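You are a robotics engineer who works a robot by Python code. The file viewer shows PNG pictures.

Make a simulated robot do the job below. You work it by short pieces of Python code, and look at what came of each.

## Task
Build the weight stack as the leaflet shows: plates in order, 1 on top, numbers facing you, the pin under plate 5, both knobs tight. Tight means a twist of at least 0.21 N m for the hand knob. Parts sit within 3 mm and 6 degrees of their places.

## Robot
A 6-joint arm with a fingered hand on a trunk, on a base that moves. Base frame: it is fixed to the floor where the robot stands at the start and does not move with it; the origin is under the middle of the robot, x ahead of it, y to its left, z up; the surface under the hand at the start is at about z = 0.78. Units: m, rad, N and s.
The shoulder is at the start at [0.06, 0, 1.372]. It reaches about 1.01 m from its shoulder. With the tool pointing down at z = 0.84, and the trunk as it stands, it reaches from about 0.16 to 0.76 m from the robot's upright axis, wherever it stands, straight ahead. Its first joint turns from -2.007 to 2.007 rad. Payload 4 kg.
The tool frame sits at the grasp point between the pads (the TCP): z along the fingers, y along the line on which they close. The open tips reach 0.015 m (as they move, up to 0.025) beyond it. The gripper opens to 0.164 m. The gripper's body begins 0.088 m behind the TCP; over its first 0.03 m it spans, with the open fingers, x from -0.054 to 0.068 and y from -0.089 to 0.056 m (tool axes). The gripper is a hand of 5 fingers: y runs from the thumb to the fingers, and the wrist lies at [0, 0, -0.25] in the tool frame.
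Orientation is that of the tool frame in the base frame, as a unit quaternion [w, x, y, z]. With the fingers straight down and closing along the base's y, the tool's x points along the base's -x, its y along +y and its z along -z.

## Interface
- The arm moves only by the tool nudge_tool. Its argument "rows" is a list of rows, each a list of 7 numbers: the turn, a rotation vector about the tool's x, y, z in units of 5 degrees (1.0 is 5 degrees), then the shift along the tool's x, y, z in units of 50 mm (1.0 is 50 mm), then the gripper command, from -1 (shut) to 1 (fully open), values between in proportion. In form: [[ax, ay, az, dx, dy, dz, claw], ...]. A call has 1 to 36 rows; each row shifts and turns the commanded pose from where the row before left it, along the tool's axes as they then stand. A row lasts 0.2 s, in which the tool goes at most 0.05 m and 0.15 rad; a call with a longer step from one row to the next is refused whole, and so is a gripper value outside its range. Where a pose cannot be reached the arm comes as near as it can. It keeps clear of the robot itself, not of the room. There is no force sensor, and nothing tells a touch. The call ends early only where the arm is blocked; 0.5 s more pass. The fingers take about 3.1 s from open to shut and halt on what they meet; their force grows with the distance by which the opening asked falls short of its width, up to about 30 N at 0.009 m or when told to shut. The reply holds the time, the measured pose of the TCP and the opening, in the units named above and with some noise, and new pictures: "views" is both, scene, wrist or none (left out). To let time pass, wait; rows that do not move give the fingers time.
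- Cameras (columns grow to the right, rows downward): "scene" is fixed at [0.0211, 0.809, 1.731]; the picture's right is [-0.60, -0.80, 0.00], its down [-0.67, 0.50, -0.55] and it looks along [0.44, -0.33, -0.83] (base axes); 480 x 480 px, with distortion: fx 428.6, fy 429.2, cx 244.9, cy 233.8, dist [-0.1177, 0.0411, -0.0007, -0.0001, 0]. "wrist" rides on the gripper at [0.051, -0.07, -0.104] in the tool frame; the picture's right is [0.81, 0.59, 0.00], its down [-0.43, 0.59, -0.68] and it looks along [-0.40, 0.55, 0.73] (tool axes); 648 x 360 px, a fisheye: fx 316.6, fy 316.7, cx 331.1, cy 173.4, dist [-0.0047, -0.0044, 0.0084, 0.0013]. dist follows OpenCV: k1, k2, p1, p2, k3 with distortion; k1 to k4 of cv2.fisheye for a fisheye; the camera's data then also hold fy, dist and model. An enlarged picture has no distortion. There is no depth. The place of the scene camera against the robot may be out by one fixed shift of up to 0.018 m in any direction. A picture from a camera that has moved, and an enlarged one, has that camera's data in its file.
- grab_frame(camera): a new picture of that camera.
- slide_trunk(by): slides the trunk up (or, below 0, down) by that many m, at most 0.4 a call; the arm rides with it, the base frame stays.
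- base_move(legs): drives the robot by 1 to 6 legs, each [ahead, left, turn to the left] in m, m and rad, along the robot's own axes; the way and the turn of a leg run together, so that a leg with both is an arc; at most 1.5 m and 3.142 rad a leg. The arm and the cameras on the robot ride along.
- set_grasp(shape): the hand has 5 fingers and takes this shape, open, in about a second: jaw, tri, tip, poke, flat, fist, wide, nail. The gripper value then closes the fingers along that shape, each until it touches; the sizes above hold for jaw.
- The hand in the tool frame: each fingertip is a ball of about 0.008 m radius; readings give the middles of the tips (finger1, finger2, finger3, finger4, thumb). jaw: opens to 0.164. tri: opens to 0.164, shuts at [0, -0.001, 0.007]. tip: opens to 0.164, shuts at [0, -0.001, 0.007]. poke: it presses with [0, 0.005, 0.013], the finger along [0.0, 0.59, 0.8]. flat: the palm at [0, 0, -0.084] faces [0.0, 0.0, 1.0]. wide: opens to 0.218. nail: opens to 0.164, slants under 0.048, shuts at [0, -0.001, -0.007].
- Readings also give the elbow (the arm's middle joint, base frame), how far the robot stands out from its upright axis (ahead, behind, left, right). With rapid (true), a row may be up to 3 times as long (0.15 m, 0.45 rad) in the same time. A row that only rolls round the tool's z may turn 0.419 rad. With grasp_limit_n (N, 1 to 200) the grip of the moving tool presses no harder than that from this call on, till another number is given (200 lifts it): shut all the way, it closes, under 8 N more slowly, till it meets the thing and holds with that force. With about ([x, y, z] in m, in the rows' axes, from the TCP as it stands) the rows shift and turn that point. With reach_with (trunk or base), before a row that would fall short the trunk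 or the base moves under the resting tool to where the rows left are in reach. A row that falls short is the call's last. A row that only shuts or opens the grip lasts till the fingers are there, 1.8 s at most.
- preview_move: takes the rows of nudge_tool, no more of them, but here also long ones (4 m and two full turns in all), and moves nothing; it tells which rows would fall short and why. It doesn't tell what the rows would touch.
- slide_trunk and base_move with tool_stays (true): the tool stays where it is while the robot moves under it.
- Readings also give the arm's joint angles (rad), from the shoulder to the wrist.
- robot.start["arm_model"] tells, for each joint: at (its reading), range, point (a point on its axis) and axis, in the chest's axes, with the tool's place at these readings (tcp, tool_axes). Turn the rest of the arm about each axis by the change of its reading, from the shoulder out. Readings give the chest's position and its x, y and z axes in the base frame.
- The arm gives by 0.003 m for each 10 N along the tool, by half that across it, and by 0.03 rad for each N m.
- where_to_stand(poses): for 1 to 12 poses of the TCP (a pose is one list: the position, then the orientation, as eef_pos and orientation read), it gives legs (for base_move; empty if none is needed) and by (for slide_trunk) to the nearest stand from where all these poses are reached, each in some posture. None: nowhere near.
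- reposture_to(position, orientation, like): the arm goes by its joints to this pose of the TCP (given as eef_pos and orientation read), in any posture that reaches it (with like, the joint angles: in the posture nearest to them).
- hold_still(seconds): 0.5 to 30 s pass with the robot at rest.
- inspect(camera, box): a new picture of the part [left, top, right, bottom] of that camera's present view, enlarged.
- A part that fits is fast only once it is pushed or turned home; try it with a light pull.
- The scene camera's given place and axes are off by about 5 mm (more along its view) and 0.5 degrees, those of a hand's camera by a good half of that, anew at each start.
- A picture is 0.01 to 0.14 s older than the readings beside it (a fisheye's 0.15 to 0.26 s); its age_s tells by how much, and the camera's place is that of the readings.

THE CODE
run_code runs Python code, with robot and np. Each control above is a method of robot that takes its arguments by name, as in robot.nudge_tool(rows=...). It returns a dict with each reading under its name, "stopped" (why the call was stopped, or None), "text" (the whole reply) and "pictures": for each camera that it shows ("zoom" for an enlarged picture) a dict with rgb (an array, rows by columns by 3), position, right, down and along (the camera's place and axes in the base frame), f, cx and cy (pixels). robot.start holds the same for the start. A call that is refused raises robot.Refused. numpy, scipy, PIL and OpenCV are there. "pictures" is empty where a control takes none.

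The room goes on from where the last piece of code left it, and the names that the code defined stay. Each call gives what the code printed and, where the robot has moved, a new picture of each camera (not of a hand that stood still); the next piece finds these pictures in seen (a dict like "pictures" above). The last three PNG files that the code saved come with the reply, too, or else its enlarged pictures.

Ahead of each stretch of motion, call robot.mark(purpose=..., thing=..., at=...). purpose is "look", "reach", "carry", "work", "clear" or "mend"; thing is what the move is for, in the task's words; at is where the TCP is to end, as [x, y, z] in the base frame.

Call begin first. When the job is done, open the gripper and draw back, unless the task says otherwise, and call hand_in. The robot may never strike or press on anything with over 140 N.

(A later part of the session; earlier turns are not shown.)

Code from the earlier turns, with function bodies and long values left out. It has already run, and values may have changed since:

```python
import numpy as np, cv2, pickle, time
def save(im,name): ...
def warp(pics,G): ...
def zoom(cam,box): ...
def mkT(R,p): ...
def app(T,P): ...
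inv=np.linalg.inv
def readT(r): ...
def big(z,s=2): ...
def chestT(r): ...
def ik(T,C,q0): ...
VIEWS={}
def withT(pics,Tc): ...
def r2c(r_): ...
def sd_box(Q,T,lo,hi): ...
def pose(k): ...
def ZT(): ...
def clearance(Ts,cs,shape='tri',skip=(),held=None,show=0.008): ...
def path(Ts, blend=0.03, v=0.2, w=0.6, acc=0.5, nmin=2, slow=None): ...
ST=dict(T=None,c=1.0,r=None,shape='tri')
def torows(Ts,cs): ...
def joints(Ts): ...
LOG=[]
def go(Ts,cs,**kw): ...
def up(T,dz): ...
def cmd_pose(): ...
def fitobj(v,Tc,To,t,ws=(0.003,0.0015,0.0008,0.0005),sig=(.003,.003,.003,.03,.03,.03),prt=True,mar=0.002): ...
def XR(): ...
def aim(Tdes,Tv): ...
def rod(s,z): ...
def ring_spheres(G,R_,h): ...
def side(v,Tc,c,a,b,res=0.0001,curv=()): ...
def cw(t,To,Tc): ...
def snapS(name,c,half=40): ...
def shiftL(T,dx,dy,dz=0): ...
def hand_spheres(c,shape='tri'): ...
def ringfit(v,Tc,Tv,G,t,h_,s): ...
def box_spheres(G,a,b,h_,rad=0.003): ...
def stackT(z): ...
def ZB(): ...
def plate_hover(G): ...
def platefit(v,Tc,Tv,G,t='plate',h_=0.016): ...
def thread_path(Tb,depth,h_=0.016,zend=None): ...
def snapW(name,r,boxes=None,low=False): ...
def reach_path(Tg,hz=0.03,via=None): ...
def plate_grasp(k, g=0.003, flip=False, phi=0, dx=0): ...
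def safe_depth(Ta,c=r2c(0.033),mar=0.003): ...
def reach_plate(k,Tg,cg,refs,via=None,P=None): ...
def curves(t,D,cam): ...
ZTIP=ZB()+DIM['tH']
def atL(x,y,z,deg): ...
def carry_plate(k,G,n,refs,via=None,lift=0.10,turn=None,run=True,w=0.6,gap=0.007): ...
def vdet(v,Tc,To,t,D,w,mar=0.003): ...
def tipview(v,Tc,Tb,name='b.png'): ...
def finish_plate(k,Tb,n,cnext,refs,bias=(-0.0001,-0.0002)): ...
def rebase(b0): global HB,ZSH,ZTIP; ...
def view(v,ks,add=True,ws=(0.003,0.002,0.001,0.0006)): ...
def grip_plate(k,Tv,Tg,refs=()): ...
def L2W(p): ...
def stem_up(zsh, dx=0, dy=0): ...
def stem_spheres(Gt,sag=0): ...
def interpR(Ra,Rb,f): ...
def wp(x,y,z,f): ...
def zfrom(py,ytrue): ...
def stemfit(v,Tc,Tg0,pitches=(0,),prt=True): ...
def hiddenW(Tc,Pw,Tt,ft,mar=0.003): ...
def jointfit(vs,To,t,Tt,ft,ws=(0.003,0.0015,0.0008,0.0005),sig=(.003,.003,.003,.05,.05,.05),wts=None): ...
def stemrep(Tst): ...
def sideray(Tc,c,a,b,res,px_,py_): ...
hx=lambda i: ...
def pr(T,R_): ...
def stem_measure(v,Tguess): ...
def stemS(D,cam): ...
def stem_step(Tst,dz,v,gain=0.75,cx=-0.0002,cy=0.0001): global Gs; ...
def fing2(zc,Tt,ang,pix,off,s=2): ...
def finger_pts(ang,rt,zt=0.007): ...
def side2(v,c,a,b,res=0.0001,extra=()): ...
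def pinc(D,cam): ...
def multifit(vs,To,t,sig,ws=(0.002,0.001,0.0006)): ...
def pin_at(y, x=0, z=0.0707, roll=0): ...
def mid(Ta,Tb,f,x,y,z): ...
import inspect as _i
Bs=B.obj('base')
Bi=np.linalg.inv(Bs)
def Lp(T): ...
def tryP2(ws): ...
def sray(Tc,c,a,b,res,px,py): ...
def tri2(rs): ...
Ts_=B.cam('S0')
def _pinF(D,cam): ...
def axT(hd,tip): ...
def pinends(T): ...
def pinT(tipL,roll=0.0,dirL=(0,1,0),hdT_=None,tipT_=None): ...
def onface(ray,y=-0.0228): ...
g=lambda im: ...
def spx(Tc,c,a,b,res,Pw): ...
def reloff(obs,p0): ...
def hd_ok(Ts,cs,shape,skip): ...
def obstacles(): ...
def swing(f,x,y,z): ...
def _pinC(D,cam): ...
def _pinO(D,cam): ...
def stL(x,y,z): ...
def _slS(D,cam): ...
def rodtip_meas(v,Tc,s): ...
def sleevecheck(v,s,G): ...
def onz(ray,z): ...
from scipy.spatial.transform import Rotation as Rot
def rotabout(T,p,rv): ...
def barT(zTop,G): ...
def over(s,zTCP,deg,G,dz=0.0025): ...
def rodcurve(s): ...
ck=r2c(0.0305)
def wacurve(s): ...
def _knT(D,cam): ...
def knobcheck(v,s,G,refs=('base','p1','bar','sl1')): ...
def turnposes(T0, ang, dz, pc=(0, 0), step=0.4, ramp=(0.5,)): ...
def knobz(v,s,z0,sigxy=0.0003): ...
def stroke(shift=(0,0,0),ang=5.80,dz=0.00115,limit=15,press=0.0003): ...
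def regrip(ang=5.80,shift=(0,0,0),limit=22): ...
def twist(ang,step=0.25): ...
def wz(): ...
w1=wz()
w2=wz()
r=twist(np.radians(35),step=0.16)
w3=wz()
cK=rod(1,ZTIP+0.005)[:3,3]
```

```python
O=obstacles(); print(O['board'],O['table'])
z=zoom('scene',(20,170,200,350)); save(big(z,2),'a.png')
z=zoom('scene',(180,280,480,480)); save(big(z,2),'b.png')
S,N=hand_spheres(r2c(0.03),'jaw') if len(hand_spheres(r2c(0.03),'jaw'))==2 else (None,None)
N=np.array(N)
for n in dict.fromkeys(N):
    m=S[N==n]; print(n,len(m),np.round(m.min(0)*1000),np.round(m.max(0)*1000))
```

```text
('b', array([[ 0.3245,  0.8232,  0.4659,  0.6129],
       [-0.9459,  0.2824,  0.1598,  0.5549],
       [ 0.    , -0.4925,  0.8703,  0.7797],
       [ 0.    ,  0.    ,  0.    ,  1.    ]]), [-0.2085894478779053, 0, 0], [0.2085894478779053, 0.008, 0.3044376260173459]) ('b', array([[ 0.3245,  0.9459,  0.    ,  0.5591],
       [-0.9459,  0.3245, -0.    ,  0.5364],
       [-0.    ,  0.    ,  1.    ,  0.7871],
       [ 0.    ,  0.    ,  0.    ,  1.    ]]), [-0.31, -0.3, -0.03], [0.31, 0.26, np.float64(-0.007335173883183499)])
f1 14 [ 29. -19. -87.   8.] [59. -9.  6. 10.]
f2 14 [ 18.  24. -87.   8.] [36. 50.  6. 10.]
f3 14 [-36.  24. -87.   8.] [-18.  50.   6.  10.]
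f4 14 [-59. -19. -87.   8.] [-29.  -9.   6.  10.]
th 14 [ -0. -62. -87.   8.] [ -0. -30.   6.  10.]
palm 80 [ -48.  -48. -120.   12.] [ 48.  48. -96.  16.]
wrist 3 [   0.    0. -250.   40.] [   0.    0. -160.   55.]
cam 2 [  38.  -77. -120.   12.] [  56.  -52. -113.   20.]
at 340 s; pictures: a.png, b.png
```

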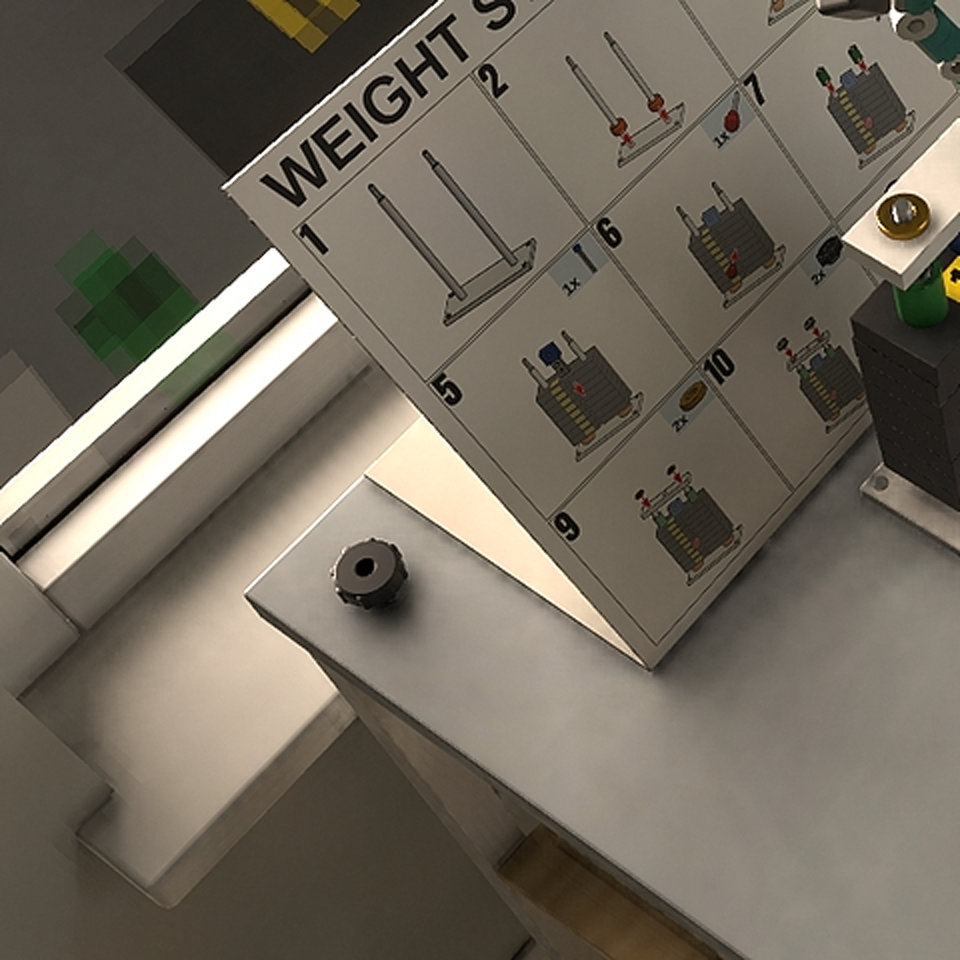

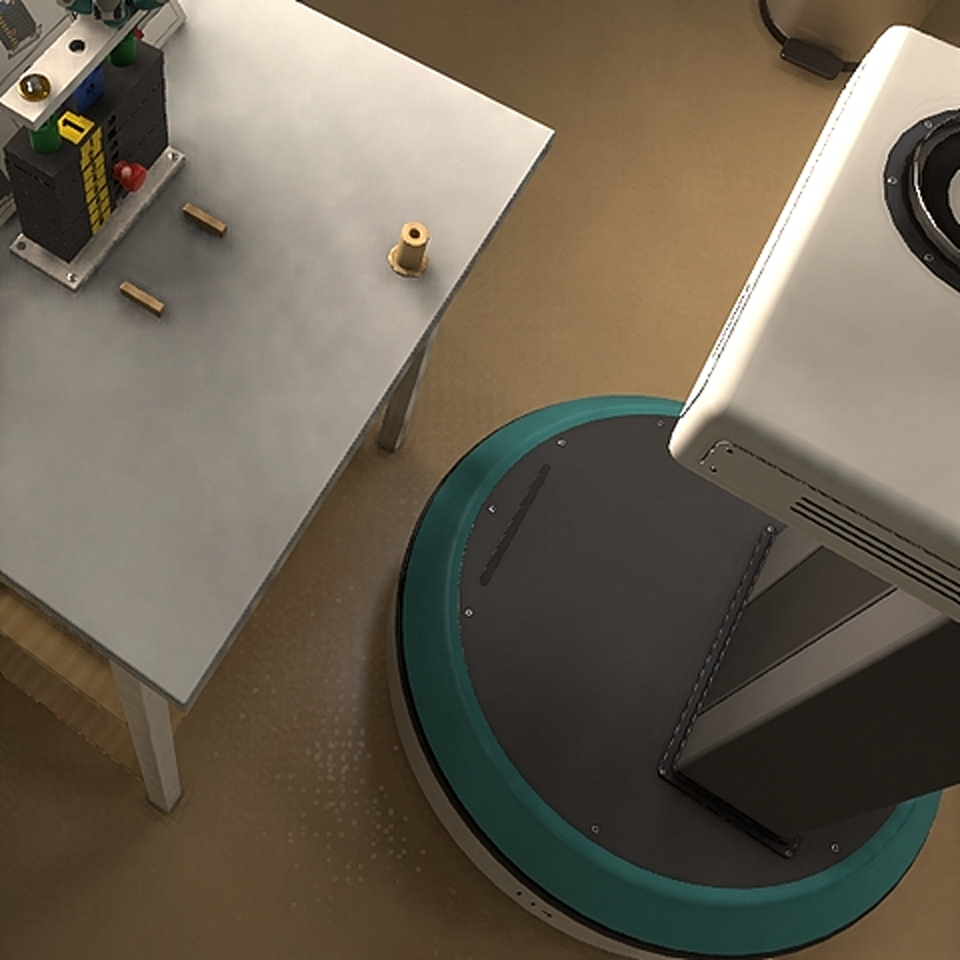

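```python
import cv2
Sfull_=robot.grab_frame(camera='scene')['pictures']['scene']
def floormap(pics,Tc,z=0.0,x0=-1.0,x1=0.5,y0=-1.2,y1=0.2,res=0.002):
    xs=np.arange(x0,x1,res); ys=np.arange(y1,y0,-res)
    X,Y=np.meshgrid(xs,ys); G=np.stack([X,Y,np.full_like(X,z-ZB())],-1)
    Gw_=G@Bs[:3,:3].T+Bs[:3,3]
    im=np.ascontiguousarray(warp(withT(pics,Tc),Gw_)).astype(np.uint8)
    px=lambda x,y:(int((x-x0)/res),int((y1-y)/res))
    cv2.circle(im,px(0.160,-0.634),int(0.308/res),(0,255,255),1); cv2.circle(im,px(-0.19,-0.60),int(0.308/res),(255,0,255),1)
    for x in np.arange(-1,0.5,0.1):
        for y in np.arange(-1.2,0.2,0.1): cv2.circle(im,px(x,y),1,(255,255,0),-1)
    cv2.circle(im,px(0,0),5,(255,0,0),1)
    return im
ims=[floormap([Sfull_],Ts_)]
for v in ('k1e','k1c','pin2'):
    Tcv=VIEWS[v]['T']@XR(); ims.append(g(floormap(VIEWS[v]['pics']+[VIEWS[v]['full']],Tcv)))
save(np.vstack([np.hstack(ims[:2]),np.hstack(ims[2:])]),'a.png')
```

```text
at 340 s; pictures: a.png
```

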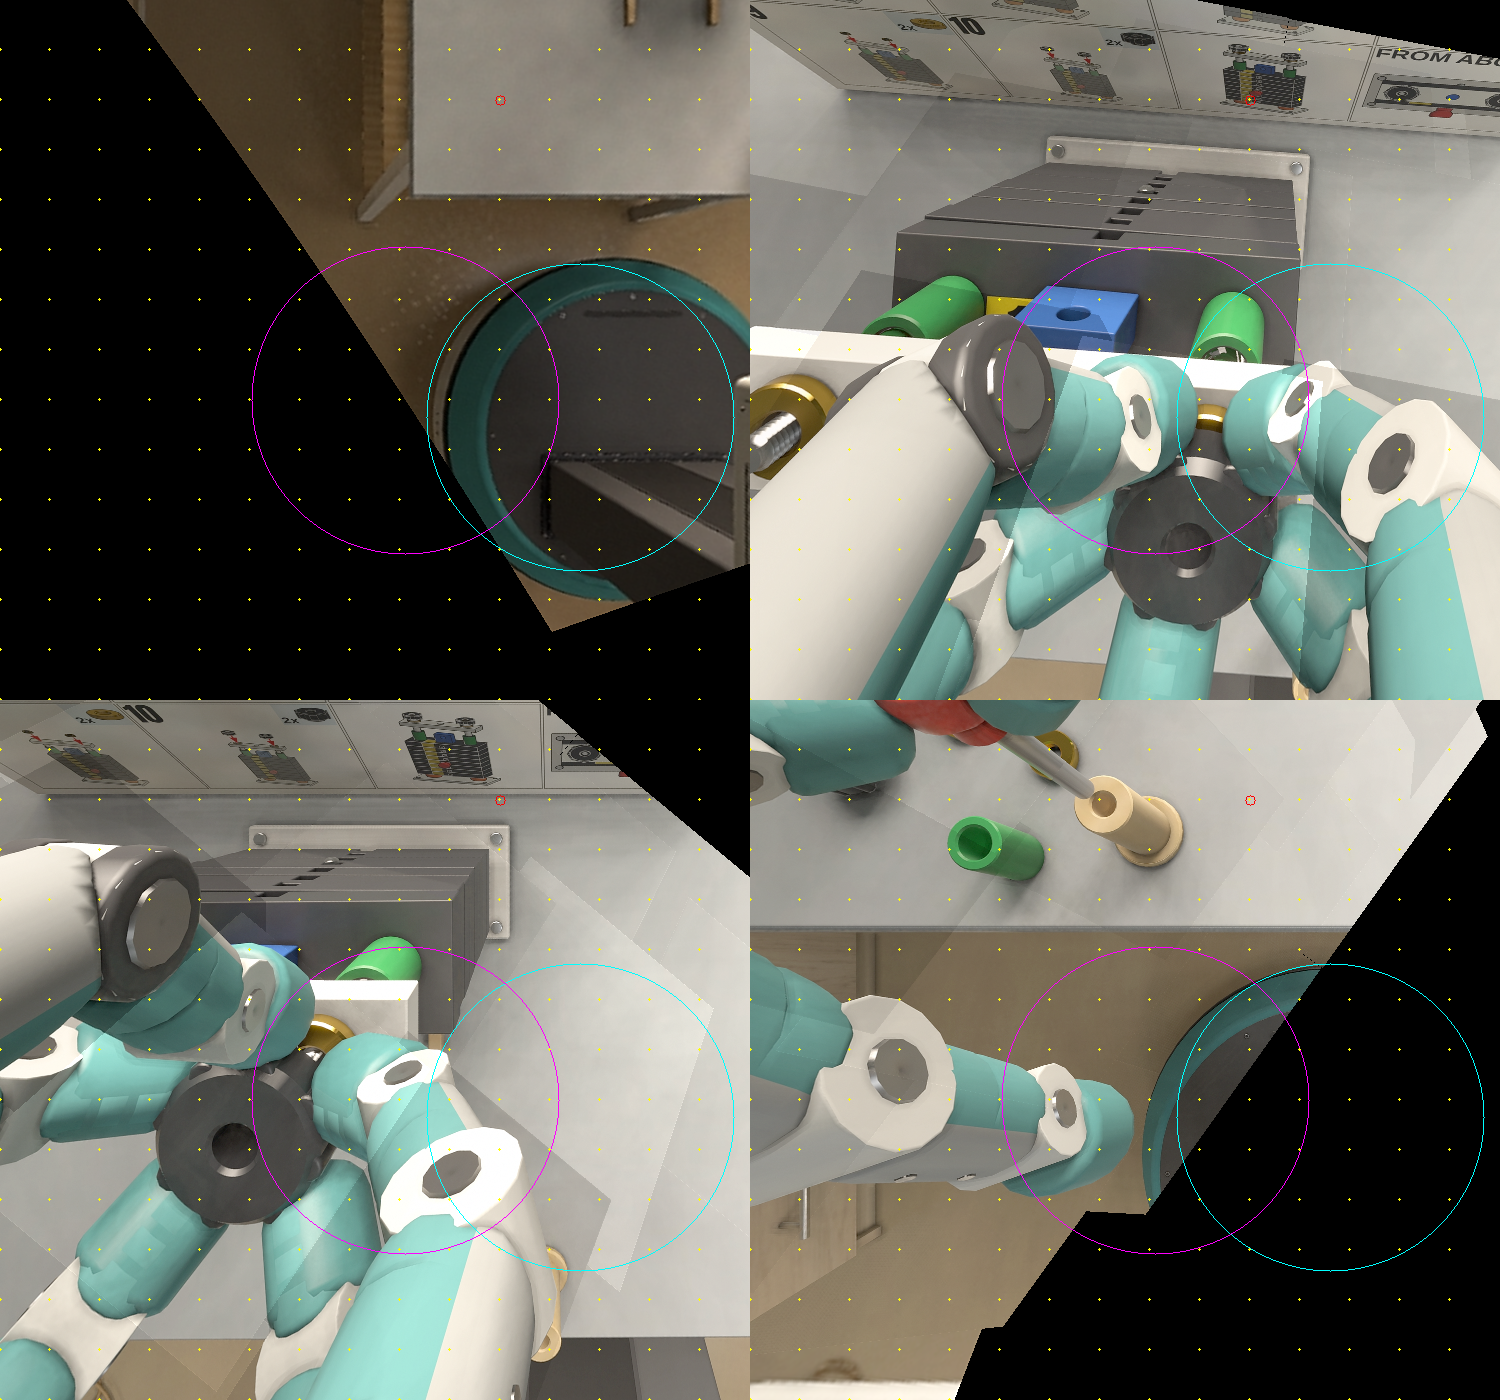

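```python
C0=chestT(ST['r']); print(Lp(C0))
pk=Lp(pose('kn2'))/1000
def leanT(a,b,h=0,z=0.018):
    T=atL(pk[0],pk[1],ZT()+z,h); ctr=T[:3,3]+np.array([0,0,-0.0065])
    rv=Bs[:3,:3]@np.radians([b,-a,0.])   # body to the front by b, to the left by a
    return rotabout(T,ctr,rv)
print((Bi@leanT(7,5))[:3,:])
def boardclear(T,c):
    S,N=hand_spheres(c,'jaw'); Q=app(T,S[:,:3]); o=O['board']; d=sd_box(app(inv(o[1]),Q),o[2],o[3]) if sd_box.__code__.co_argcount==3 else sd_box(Q,*o[1:])
    d=d-S[:,3]; i=d.argmin(); return round(d[i]*1000,1),N[i]
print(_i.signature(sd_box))
for a in (0,3,5,7,9):
    print(a,[boardclear(leanT(a,b),ck) for b in (0,4,8)])
q0=np.array([0,1.0,0.8,0,1.2,0])
for bx in (-0.10,-0.16,-0.22):
  for dz in (-0.10,-0.15,-0.19):
    C=C0.copy(); C[:3,3]=app(Bs,np.array([[bx,-0.59,0]]))[0]; C[2,3]=C0[2,3]+dz
    for a,b in ((6,0),(6,4),(6,8)):
        res=ik(leanT(a,b),C,q0); print(bx,dz,a,b,np.round(res[0],2),np.round(res[1],4))
```

```text
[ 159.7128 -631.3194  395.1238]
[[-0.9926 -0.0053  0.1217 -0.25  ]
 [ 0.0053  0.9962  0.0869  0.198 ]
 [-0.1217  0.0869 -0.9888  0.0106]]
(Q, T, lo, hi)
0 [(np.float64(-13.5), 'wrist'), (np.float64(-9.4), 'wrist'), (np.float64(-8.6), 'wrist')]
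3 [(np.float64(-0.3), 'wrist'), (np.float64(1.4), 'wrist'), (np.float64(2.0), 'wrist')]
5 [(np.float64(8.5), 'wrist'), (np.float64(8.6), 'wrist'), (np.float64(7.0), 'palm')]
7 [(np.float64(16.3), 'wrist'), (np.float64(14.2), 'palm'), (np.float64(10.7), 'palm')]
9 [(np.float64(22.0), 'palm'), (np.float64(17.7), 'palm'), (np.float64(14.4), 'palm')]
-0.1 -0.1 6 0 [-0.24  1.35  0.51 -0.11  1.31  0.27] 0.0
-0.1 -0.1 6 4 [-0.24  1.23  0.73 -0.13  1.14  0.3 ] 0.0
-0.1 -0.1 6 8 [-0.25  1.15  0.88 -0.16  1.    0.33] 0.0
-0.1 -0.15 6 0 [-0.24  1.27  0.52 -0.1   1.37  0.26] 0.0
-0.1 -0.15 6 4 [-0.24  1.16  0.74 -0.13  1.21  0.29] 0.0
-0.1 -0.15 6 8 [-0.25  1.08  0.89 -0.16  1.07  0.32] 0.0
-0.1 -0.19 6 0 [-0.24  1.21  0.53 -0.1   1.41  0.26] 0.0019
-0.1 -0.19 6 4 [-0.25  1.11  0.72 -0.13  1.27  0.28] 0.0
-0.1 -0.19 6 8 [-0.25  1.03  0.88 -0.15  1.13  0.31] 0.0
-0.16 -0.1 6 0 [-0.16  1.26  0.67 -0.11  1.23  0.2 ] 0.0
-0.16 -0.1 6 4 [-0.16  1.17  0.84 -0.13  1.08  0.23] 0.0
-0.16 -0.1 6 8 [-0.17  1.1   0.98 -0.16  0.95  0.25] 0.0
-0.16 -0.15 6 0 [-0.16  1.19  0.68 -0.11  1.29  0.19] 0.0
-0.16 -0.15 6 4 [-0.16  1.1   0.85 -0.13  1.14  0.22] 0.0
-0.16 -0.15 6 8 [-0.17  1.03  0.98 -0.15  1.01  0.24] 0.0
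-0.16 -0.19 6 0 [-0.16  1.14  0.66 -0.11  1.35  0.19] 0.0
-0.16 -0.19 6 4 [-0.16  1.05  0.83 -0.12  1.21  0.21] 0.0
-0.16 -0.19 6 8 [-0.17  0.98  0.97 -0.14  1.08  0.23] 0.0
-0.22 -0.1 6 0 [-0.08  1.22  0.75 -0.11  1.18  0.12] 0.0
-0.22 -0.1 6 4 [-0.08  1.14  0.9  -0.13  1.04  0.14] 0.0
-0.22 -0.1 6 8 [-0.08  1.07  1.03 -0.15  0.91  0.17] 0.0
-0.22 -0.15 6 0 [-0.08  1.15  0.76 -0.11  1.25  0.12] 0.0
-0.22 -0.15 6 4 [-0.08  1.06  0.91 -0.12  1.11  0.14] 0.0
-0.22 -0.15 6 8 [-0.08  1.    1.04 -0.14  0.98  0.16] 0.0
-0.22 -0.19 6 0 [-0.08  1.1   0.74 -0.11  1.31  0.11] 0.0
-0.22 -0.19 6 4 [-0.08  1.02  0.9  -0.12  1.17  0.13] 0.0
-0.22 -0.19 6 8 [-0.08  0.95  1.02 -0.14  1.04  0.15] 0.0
at 340 s; pictures: none, as the robot has not moved
```

```python
for bx in (-0.16,-0.20,-0.24):
 for by in (-0.60,-0.59):
  for dz in (0,):
    C=C0.copy(); C[:3,3]=app(Bs,np.array([[bx,by,0]]))[0]; C[2,3]=C0[2,3]+dz
    for a,b in ((6.5,2),(6.5,4),(6.5,6)):
        res=ik(leanT(a,b),C,q0); print(bx,by,dz,a,b,np.round(res[0],2),np.round(res[1],4))
Tk=leanT(6.5,4)
print(robot.where_to_stand(poses=[[float(x) for x in list(Tk[:3,3])+list(np.roll(Rot.from_matrix(Tk[:3,:3]).as_quat(),1))]])['text'])
```

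```text
-0.16 -0.6 0 6.5 2 [-0.16  1.49  0.49 -0.13  1.15  0.22] 0.0
-0.16 -0.6 0 6.5 4 [-0.16  1.42  0.62 -0.14  1.05  0.23] 0.0
-0.16 -0.6 0 6.5 6 [-0.17  1.37  0.72 -0.16  0.97  0.25] 0.0
-0.16 -0.59 0 6.5 2 [-0.17  1.42  0.63 -0.13  1.08  0.23] 0.0
-0.16 -0.59 0 6.5 4 [-0.17  1.37  0.73 -0.15  1.    0.25] 0.0
-0.16 -0.59 0 6.5 6 [-0.17  1.33  0.81 -0.16  0.92  0.26] 0.0
-0.2 -0.6 0 6.5 2 [-0.11  1.45  0.58 -0.13  1.1   0.17] 0.0
-0.2 -0.6 0 6.5 4 [-0.11  1.39  0.68 -0.14  1.01  0.18] 0.0
-0.2 -0.6 0 6.5 6 [-0.11  1.35  0.77 -0.16  0.94  0.2 ] 0.0
-0.2 -0.59 0 6.5 2 [-0.11  1.38  0.7  -0.14  1.04  0.18] 0.0
-0.2 -0.59 0 6.5 4 [-0.11  1.34  0.78 -0.15  0.97  0.19] 0.0
-0.2 -0.59 0 6.5 6 [-0.11  1.3   0.86 -0.16  0.89  0.21] 0.0
-0.24 -0.6 0 6.5 2 [-0.05  1.42  0.62 -0.13  1.07  0.12] 0.0
-0.24 -0.6 0 6.5 4 [-0.06  1.37  0.72 -0.14  0.99  0.13] 0.0
-0.24 -0.6 0 6.5 6 [-0.06  1.33  0.8  -0.15  0.91  0.15] 0.0
-0.24 -0.59 0 6.5 2 [-0.06  1.37  0.73 -0.14  1.02  0.13] 0.0
-0.24 -0.59 0 6.5 4 [-0.06  1.32  0.81 -0.15  0.94  0.14] 0.0
-0.24 -0.59 0 6.5 6 [-0.06  1.29  0.89 -0.16  0.87  0.15] 0.0
legs: [[0.075, 0.3, 0.0]]
by: -0.1
at 340 s; pictures: scene, wrist
```

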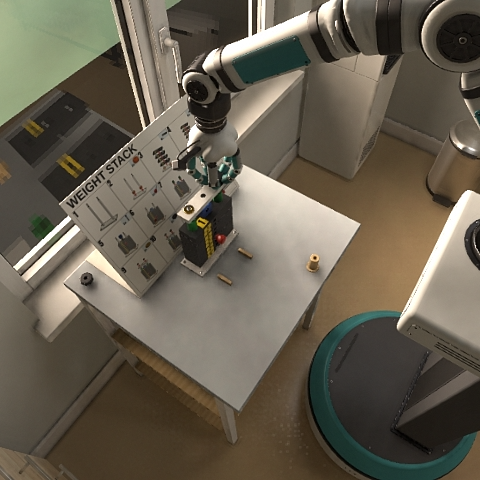

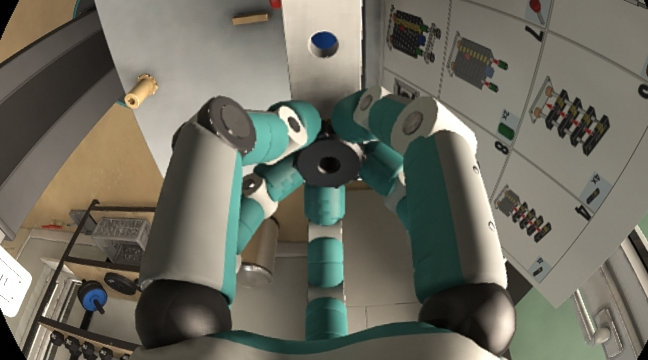

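```python
T0=ST['T']
Tu=atL(0.048,0.0,T0[2,3]+0.045,-25)
robot.mark(purpose='clear',thing='hand knob',at=[float(x) for x in Tu[:3,3]])
Pu=path([T0,up(T0,0.02),Tu],v=0.16,w=0.7,blend=0.012); print([Lp(T).round(0) for T in Pu])
r=go([T0]+Pu,ck)
cK=rod(1,ZTIP+0.005)[:3,3]
snapS('Sk1m',cK,30); print(knobz('Sk1m',1,0.2315))
robot.mark(purpose='reach',thing='hand knob',at=[float(x) for x in Tk[:3,3]])
r=robot.base_move(legs=[[0.037,0.33,0.0]]); print(r['text'])
ST['r']=r; ST['T'],_=cmd_pose(); print(Lp(ST['T']),_,Lp(chestT(r)))
snapW('k2a',r)
snapS('Sk1n',cK,30); print(knobz('Sk1n',1,0.2315))
save(np.hstack([g(side(v,Ts_,cK,0.03,0.035,0.00008)) for v in ('Sk1m','Sk1n')]),'a.png')
```

```text
[array([ 48.,  -2., 241.]), array([ 48.,  -2., 254.]), array([ 48.,  -1., 259.]), array([ 48.,  -1., 265.]), array([ 48.,  -0., 270.]), array([ 48.,  -0., 275.]), array([ 48.,   0., 276.])]
t 343.1 pos [0.5756, 0.4899, 1.0631] off(tool) mm [-1.   1.   0.3] mrad [-0. -3. -1.] w 0.0464 stopped None
obj fit knT [ 0.1 -0.1  0.3  0.3  0.   0. ] +- [0.2 0.2 0.3 4.6 4.5 1. ] n 60 med 0.08
[ 48.1331  -0.1274 231.8402]
time: 345.7
eef_pos: [0.5041, 0.8099, 1.0629]
orientation: [0.003, 0.743, 0.669, -0.001]
gripper_width: 0.0464
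shape: jaw
fingertips: [[0.0293, -0.0101, 0.0058], [0.0179, 0.0251, 0.0062], [-0.0178, 0.0245, 0.0077], [-0.0286, -0.0093, 0.0065], [0.0002, -0.0289, 0.0055]]
joint angles: [-0.192, 0.515, 0.0, 1.545, -0.003, 1.082, 0.628]
elbow: [0.1771, 0.6203, 1.4698]
trunk travel left (down, up): [-0.71, 0.28]
robot x, y, heading: [-0.0588, 0.4959, 0.33]
stands out: [0.706, 0.313, 0.308, 0.308]
chest position: [-0.0587, 0.5011, 1.1816]
chest axes: [[0.9465, 0.3228, -0.0017], [-0.3228, 0.9465, -0.0015], [0.0011, 0.002, 1.0]]
[-276.5545   36.0426  276.4054] 0.0012576431354198725 [-167.0649 -595.866   394.5238]
obj fit knT [ 0.1 -0.1  0.2  0.  -0.   0. ] +- [0.2 0.2 0.7 5.  5.  1. ] n 7 med 0.27
[ 48.0744  -0.0762 231.6912]
at 346 s; pictures: scene, wrist, a.png
```

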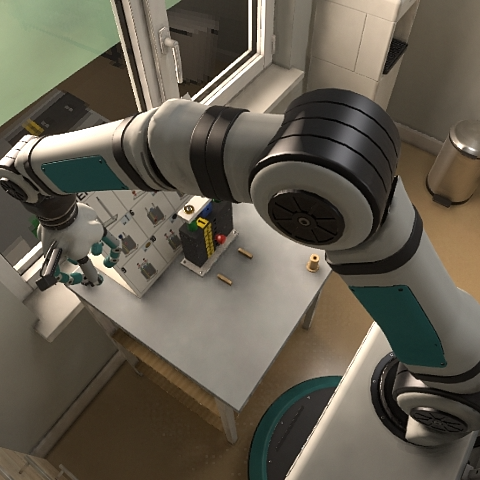

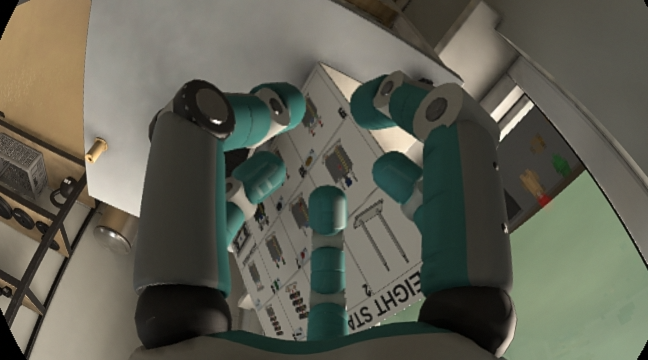

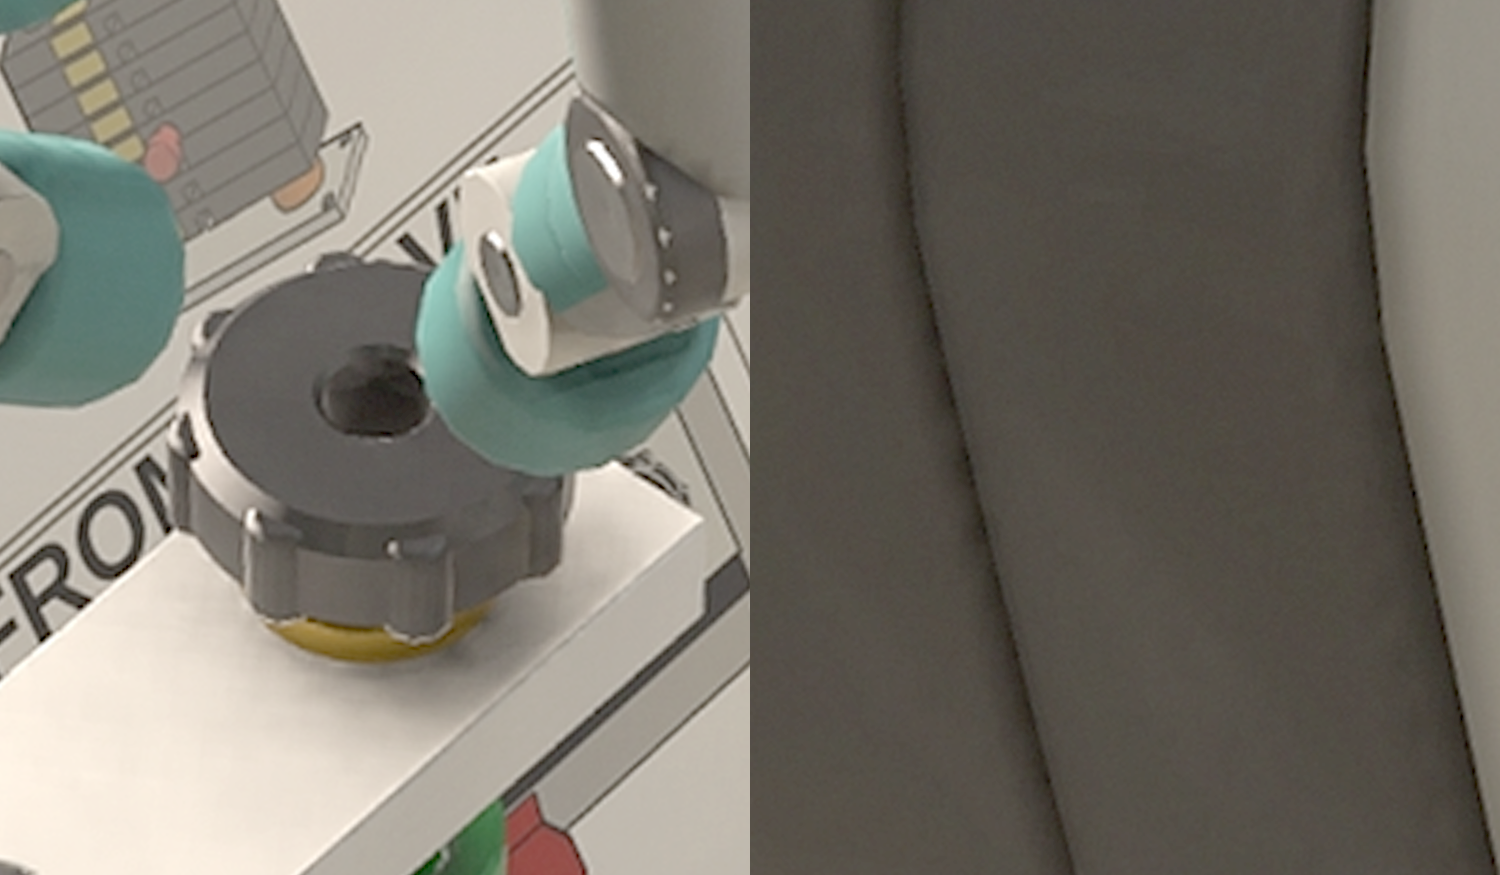

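```python
cT=stL(0.0481,-0.0001,0.2316)
cc=cT[:3,3]
save(np.vstack([np.hstack([g(side(v,Ts_,cc,0.021,0.018,0.00005,curv=[cw('knT',cT,Ts_)])) for v in vs]) for vs in (('Sk1h','Sk1j'),('Sk1k','Sk1m'))]),'a.png')
```

```text
at 346 s; pictures: a.png
```

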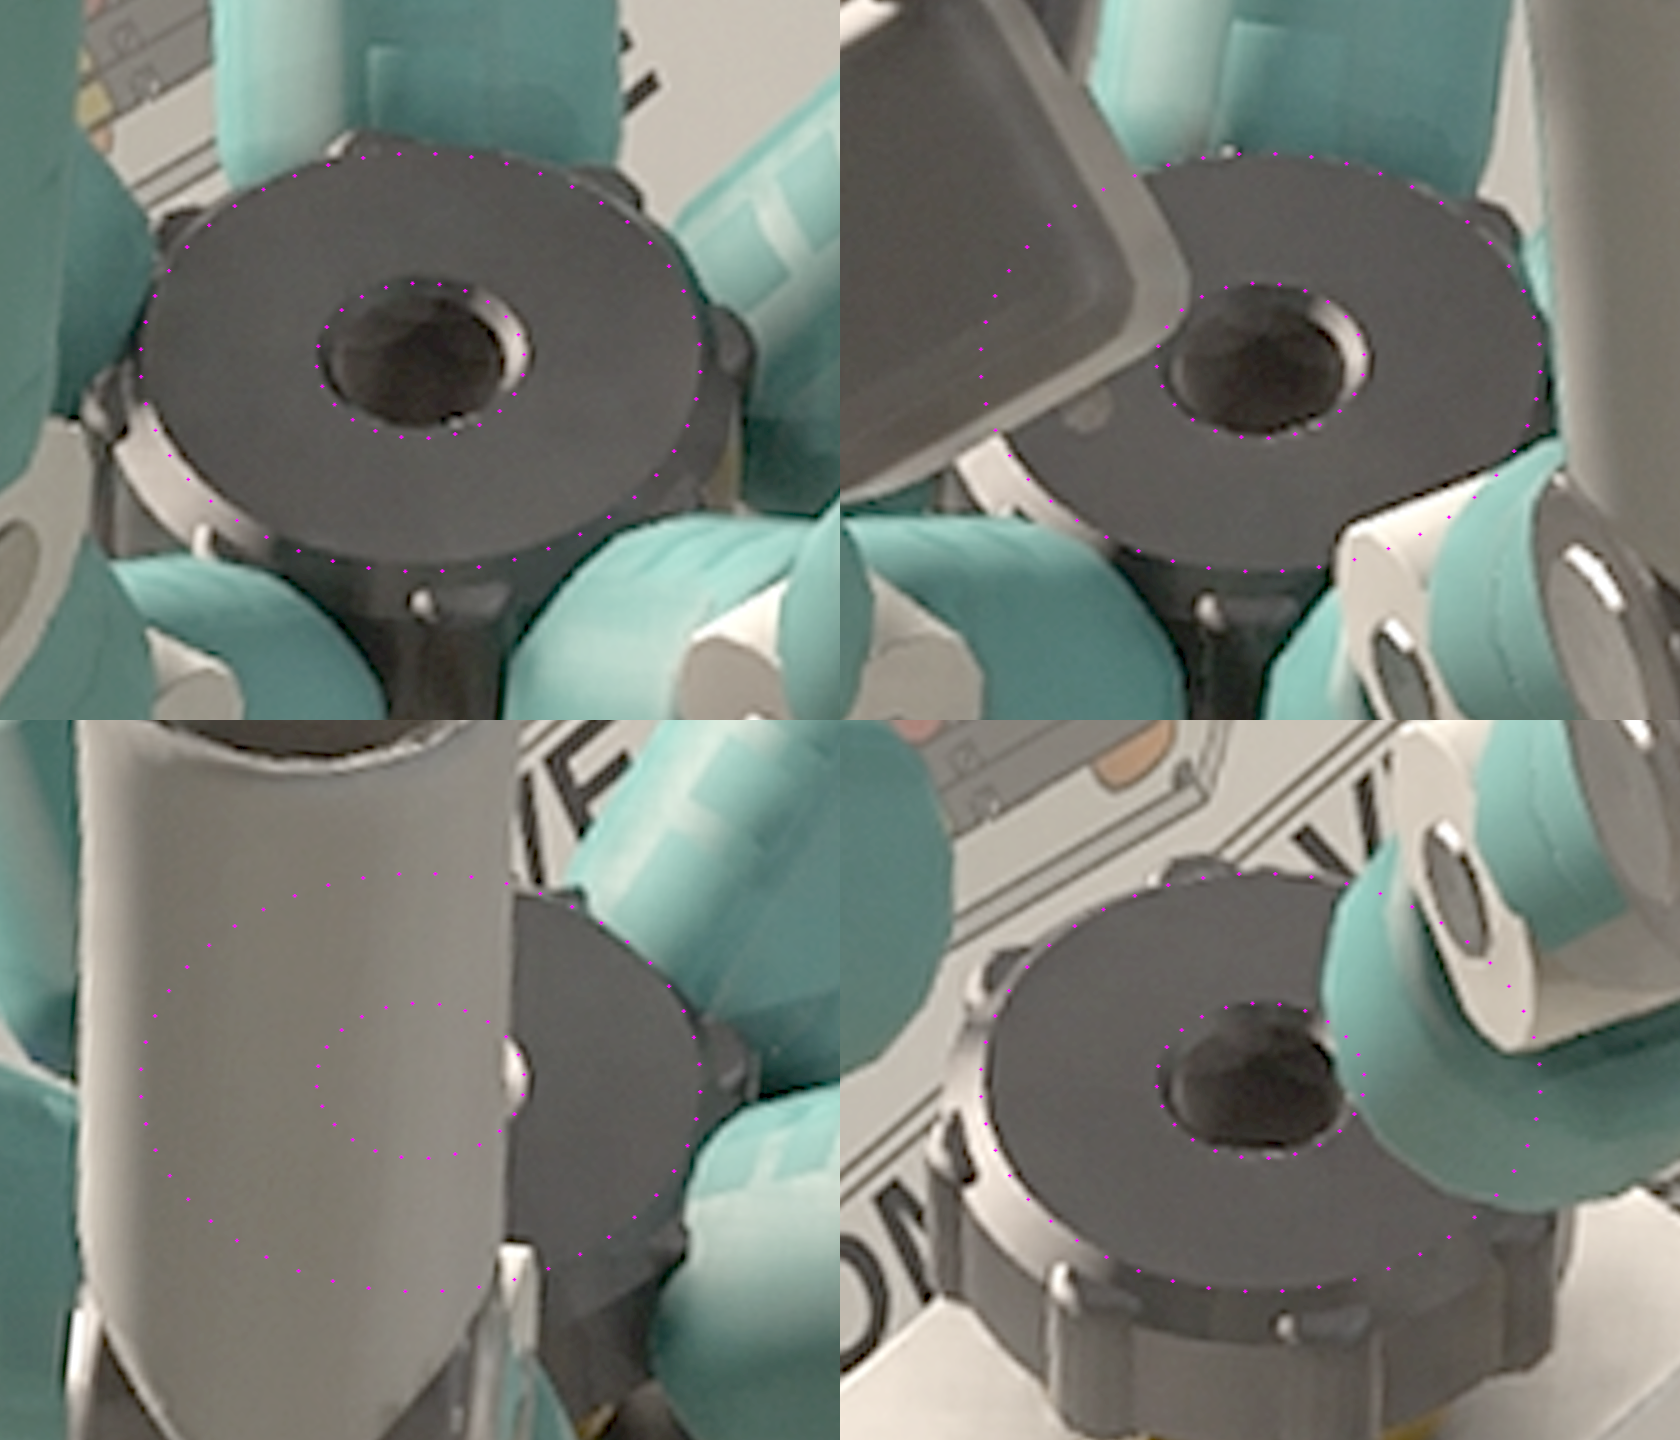

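```python
Tk=leanT(6.5,4,0)
Tkh=Tk@mkT(np.eye(3),np.array([0,0,-0.032]))
T0=ST['T']
Tm=shiftL(Tk@mkT(np.eye(3),np.array([0,0,-0.11])),-0.008,-0.025,0)
Ps=path([T0,Tm,Tkh],blend=0.04,v=0.17)
joints(Ps); print([Lp(T).round(0) for T in Ps])
clearance(Ps,[ck]*len(Ps),shape='jaw',skip=('table',),show=0.04)
print(robot.preview_move(rows=torows(Ps+[Tk],[ck]*(len(Ps)+1)))['text'])
Tcv=VIEWS['k2a']['T']@XR()
o=O['board']; cr=app(o[1],np.array([[-0.2086,0,z] for z in np.arange(0,0.305,0.01)]+[[x,0,0.3044] for x in np.arange(-0.2086,0,0.01)]))
save(g(side('k2a',Tcv,app(o[1],np.array([[-0.2086,0,0.15]]))[0],0.2,0.2,0.0004,curv=[cr,cw('knob',pose('kn2'),Tcv)])),'a.png')
```

```text
q min [-0.2   0.55  0.75 -0.15  1.01  0.24] max [-0.17  1.31  1.52 -0.02  1.07  0.62] end [-0.17  1.31  0.75 -0.14  1.03  0.24] err 0.0000 step 0.11
[array([-276.,   44.,  267.]), array([-275.,   63.,  244.]), array([-274.,   85.,  218.]), array([-273.,  106.,  192.]), array([-272.,  128.,  165.]), array([-271.,  149.,  139.]), array([-268.,  168.,  112.]), array([-262.,  181.,   81.]), array([-256.,  192.,   53.]), array([-254.,  196.,   42.])]
clear: board/f4 -3.5@6, board/palm 4.5@7, board/f3 15.7@4, board/wrist 18.9@9, kn2/f1 20.2@9, kn2/th 20.8@9, kn2/f2 21.5@9, kn2/f4 22.9@9, kn2/f3 23.5@9 (10 rows)
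every row is in reach
fingertips at the last pose, as now bent (base frame): [[0.647, 0.861, 0.787], [0.683, 0.862, 0.791], [0.694, 0.828, 0.794], [0.666, 0.807, 0.794], [0.637, 0.827, 0.789]]
at 346 s; pictures: scene, wrist, a.png
```

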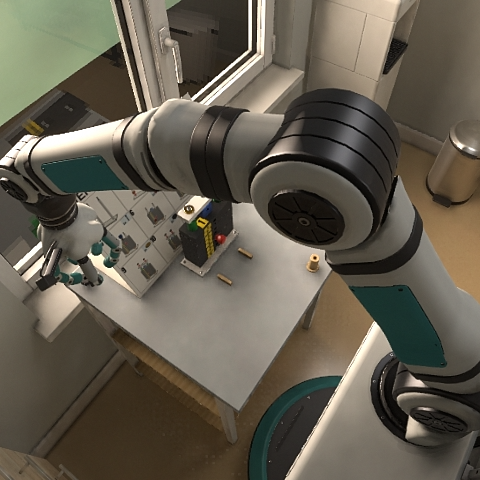

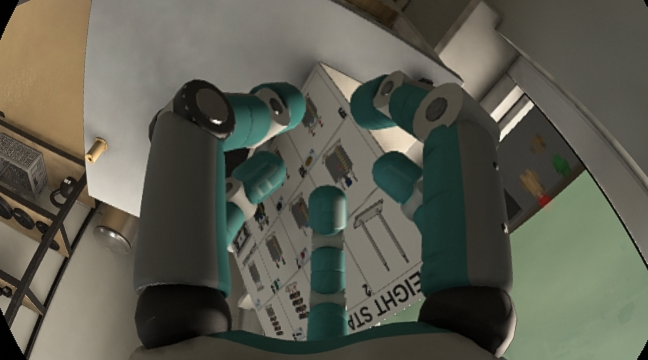

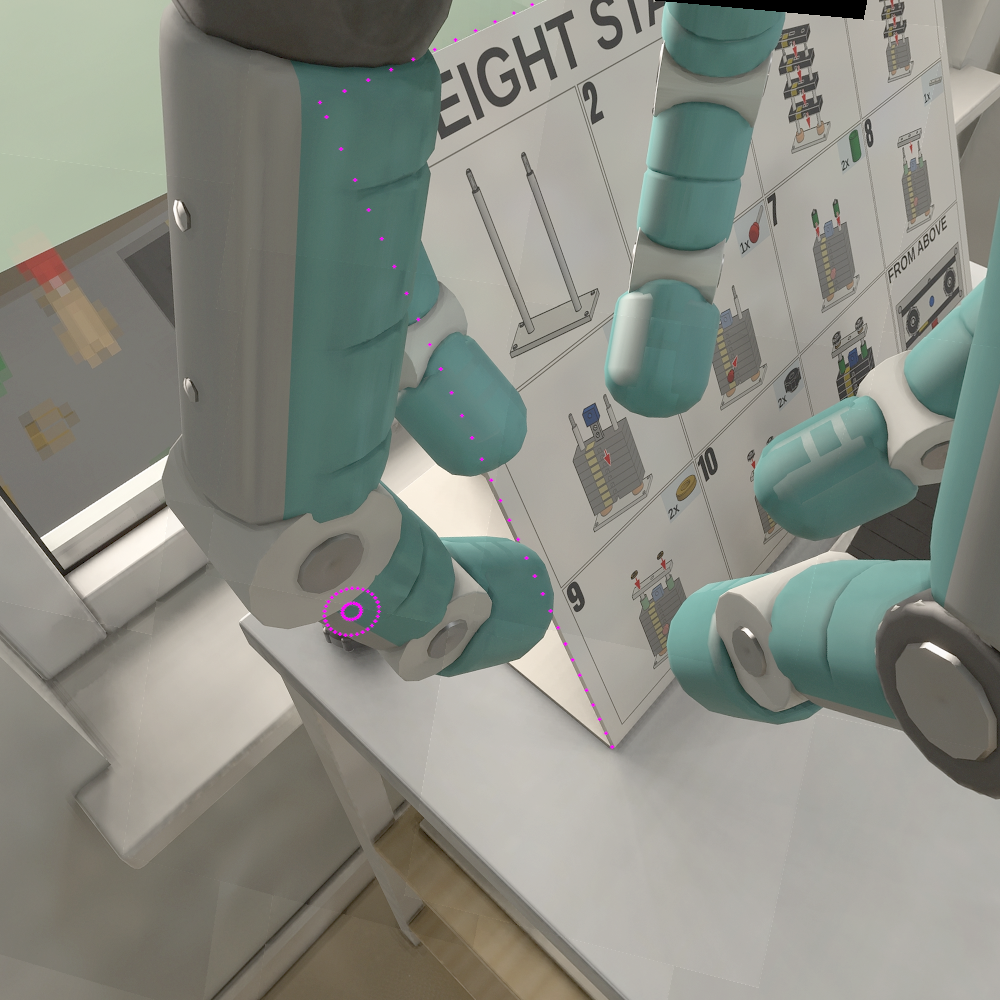

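```python
def posL(T,x,y,z): return mkT(T[:3,:3],app(Bs,np.array([[x,y,z]]))[0])
Ps=path([T0,posL(Tk,-0.298,0.135,0.150),posL(Tk,-0.284,0.182,0.078),Tkh],blend=0.03,v=0.16)
joints(Ps); print([Lp(T).round(0) for T in Ps])
Pd_=path([T0]+Ps,v=0.04,blend=0.001)
clearance(Pd_,[ck]*len(Pd_),shape='jaw',skip=('table',),show=0.04)
```

```text
q min [-0.24  0.55  0.75 -0.15  1.    0.24] max [-0.17  1.31  1.52 -0.02  1.07  0.62] end [-0.17  1.31  0.75 -0.14  1.03  0.24] err 0.0000 step 0.11
[array([-278.,   43.,  267.]), array([-282.,   60.,  245.]), array([-286.,   79.,  221.]), array([-290.,   98.,  197.]), array([-294.,  118.,  172.]), array([-297.,  136.,  148.]), array([-293.,  153.,  122.]), array([-288.,  170.,   96.]), array([-278.,  184.,   71.]), array([-261.,  193.,   51.]), array([-254.,  196.,   42.])]
clear: board/palm 7.0@37, board/f4 11.8@30, board/wrist 18.9@37, kn2/f1 20.2@37, kn2/th 20.8@37, kn2/f2 21.5@37, kn2/f4 22.9@37, kn2/f3 23.5@37 (38 rows)
at 346 s; pictures: none, as the robot has not moved
```

```python
Tkh=shiftL(Tk@mkT(np.eye(3),np.array([0,0,-0.022])),-0.003,0,0)
Ps=path([T0,posL(Tk,-0.302,0.135,0.150),posL(Tk,-0.286,0.185,0.066),Tkh],blend=0.03,v=0.16)
Pd_=path([T0]+Ps,v=0.04,blend=0.001)
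clearance(Pd_,[ck]*len(Pd_),shape='jaw',skip=('table',),show=0.03)
r=go(Ps+[Tkh,Tkh],ck,grasp_limit_n=15)
snapW('k2b',r)
Tc=readT(r)@XR(); Tv=readT(r)
Ko=fitobj('k2b',Tc,pose('kn2'),'knT',ws=(0.003,0.002,0.001,0.0005),sig=(0.003,0.003,0.001,0.003,0.003,0.001)); print(Lp(Ko),(inv(Tv)@Ko)[:3,3]*1000,(inv(Tkh)@pose('kn2'))[:3,3]*1000)
cK2=pose('kn2')[:3,3]; snapS('Sk2b',cK2,25)
save(np.hstack([g(side('k2b',Tc,cK2,0.04,0.04,0.0001,curv=[cw('knT',Ko,Tc)])),g(side('Sk2b',Ts_,cK2,0.04,0.04,0.0001,curv=[cw('knT',Ko,Ts_)]))]),'a.png')
```

```text
clear: board/palm 11.4@38, kn2/th 12.8@38, kn2/f4 13.0@38, kn2/f3 14.1@38, kn2/f1 14.4@38, kn2/f2 14.5@38, board/f4 17.0@29, board/wrist 19.9@38 (39 rows)
t 348.6 pos [0.6619, 0.8425, 0.8174] off(tool) mm [ 1.  -0.2  2. ] mrad [8. 3. 4.] w 0.0464 stopped None
obj fit knT [ 0.8  0.3 -1.1 -0.3  0.2 -0. ] +- [0.3 0.3 0.4 2.9 2.9 1. ] n 65 med 0.04
[-248.419   198.815     8.7972] [-5.3078  0.9637 22.3512] [-3.6236  0.3837 23.2063]
at 349 s; pictures: scene, wrist, a.png
```

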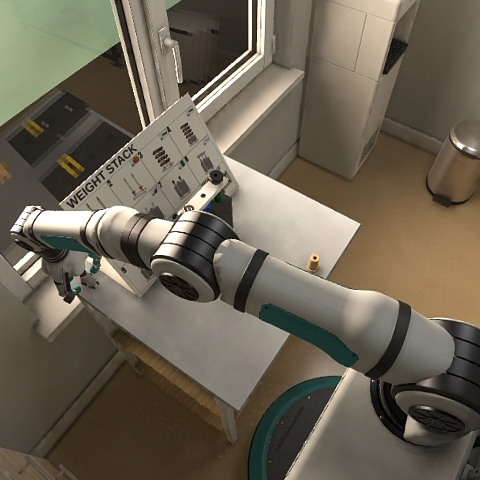

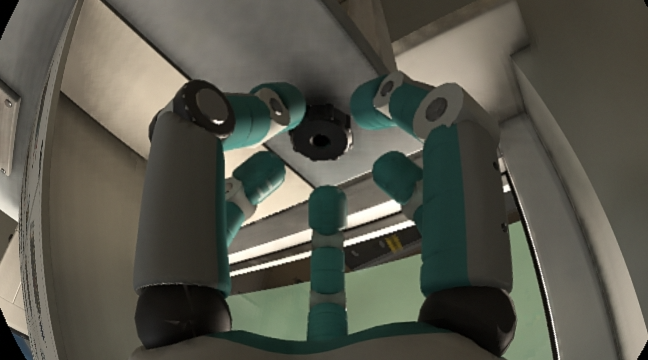

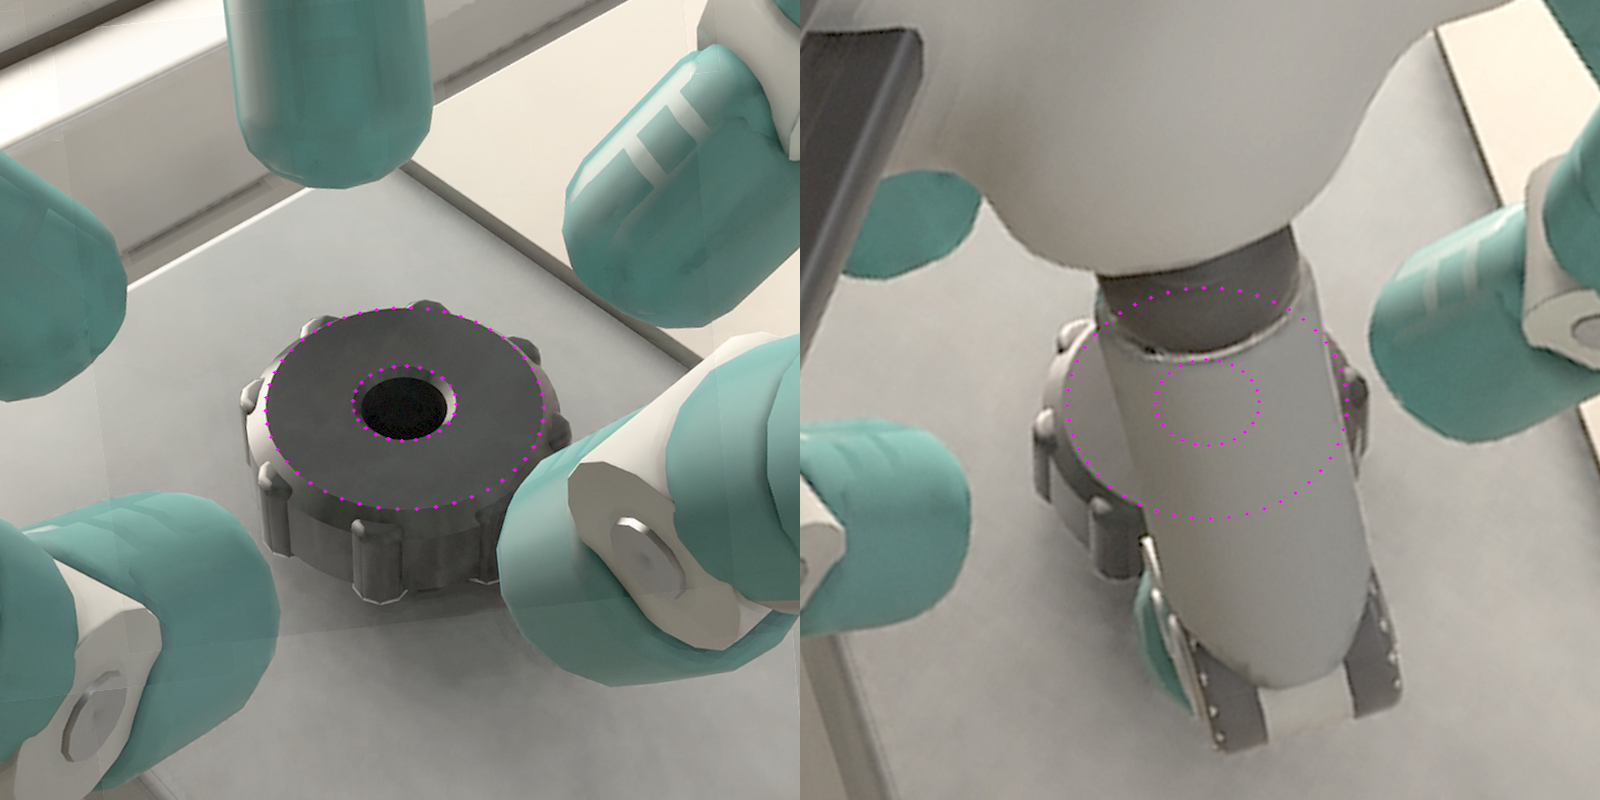

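```python
Tg0=Tkh@mkT(np.eye(3),np.array([-0.0043,0.0005,0.0207]))
Tg=rotabout(Tg0,app(Tg0,np.array([[0,0,0.0065]]))[0],Rot.from_matrix(leanT(6,2.5)[:3,:3]@Tk[:3,:3].T).as_rotvec())
Tg_a=mkT(Tg[:3,:3],(Tkh@mkT(np.eye(3),np.array([-0.004,0.0005,0.007])))[:3,3])
Pd=path([ST['T'],Tg_a,Tg],v=0.06,blend=0.004); joints(Pd)
clearance(Pd,[ck]*len(Pd),shape='jaw',skip=(),show=0.02)
r=go(Pd+[Tg],[ck]*len(Pd)+[-1],grasp_limit_n=15)
print(r['fingertips'])
snapW('k2c',r)
Tc=readT(r)@XR(); Tv=readT(r)
Ko2=fitobj('k2c',Tc,Ko,'knT',ws=(0.003,0.002,0.001,0.0005),sig=(0.003,0.003,0.002,0.1,0.1,0.001)); print(Lp(Ko2)); print(inv(Tv)@Ko2)
save(g(side('k2c',Tc,cK2,0.04,0.04,0.0001,curv=[cw('knT',Ko2,Tc)])),'a.png')
```

```text
q min [-0.16  1.37  0.62 -0.13  1.06  0.21] max [-0.15  1.42  0.67 -0.13  1.08  0.22] end [-0.15  1.42  0.62 -0.13  1.08  0.21] err 0.0000 step 0.04
clear: table/f1 2.4@2, kn2/f1 3.7@2, table/th 4.5@2, kn2/th 4.6@2, kn2/f2 4.7@2, table/f2 5.0@2, kn2/f3 5.8@2, kn2/f4 5.8@2, table/f4 8.4@2, table/f3 8.8@2, board/palm 10.3@0, board/wrist 11.1@2 (3 rows)
t 350.8 pos [0.6661, 0.8368, 0.7973] off(tool) mm [ 0.9 -0.1  2.1] mrad [4. 0. 2.] w 0.0278 stopped None
[[0.0191, -0.007, 0.0061], [0.0119, 0.0167, 0.0063], [-0.0115, 0.0151, 0.0063], [-0.0193, -0.0069, 0.0065], [0.0001, -0.0215, 0.0059]]
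obj fit knT [ -0.5   0.1  -0.7  10.2 -16.2   0. ] +- [ 0.4  0.4  0.5 11.  11.4  1. ] n 68 med 0.02
[-248.8866  198.9125    8.0626]
[[-0.9961  0.0041 -0.0881 -0.0003]
 [ 0.0014  0.9995  0.0301  0.0002]
 [ 0.0882  0.0298 -0.9957  0.0022]
 [ 0.      0.      0.      1.    ]]
at 351 s; pictures: scene, wrist, a.png
```

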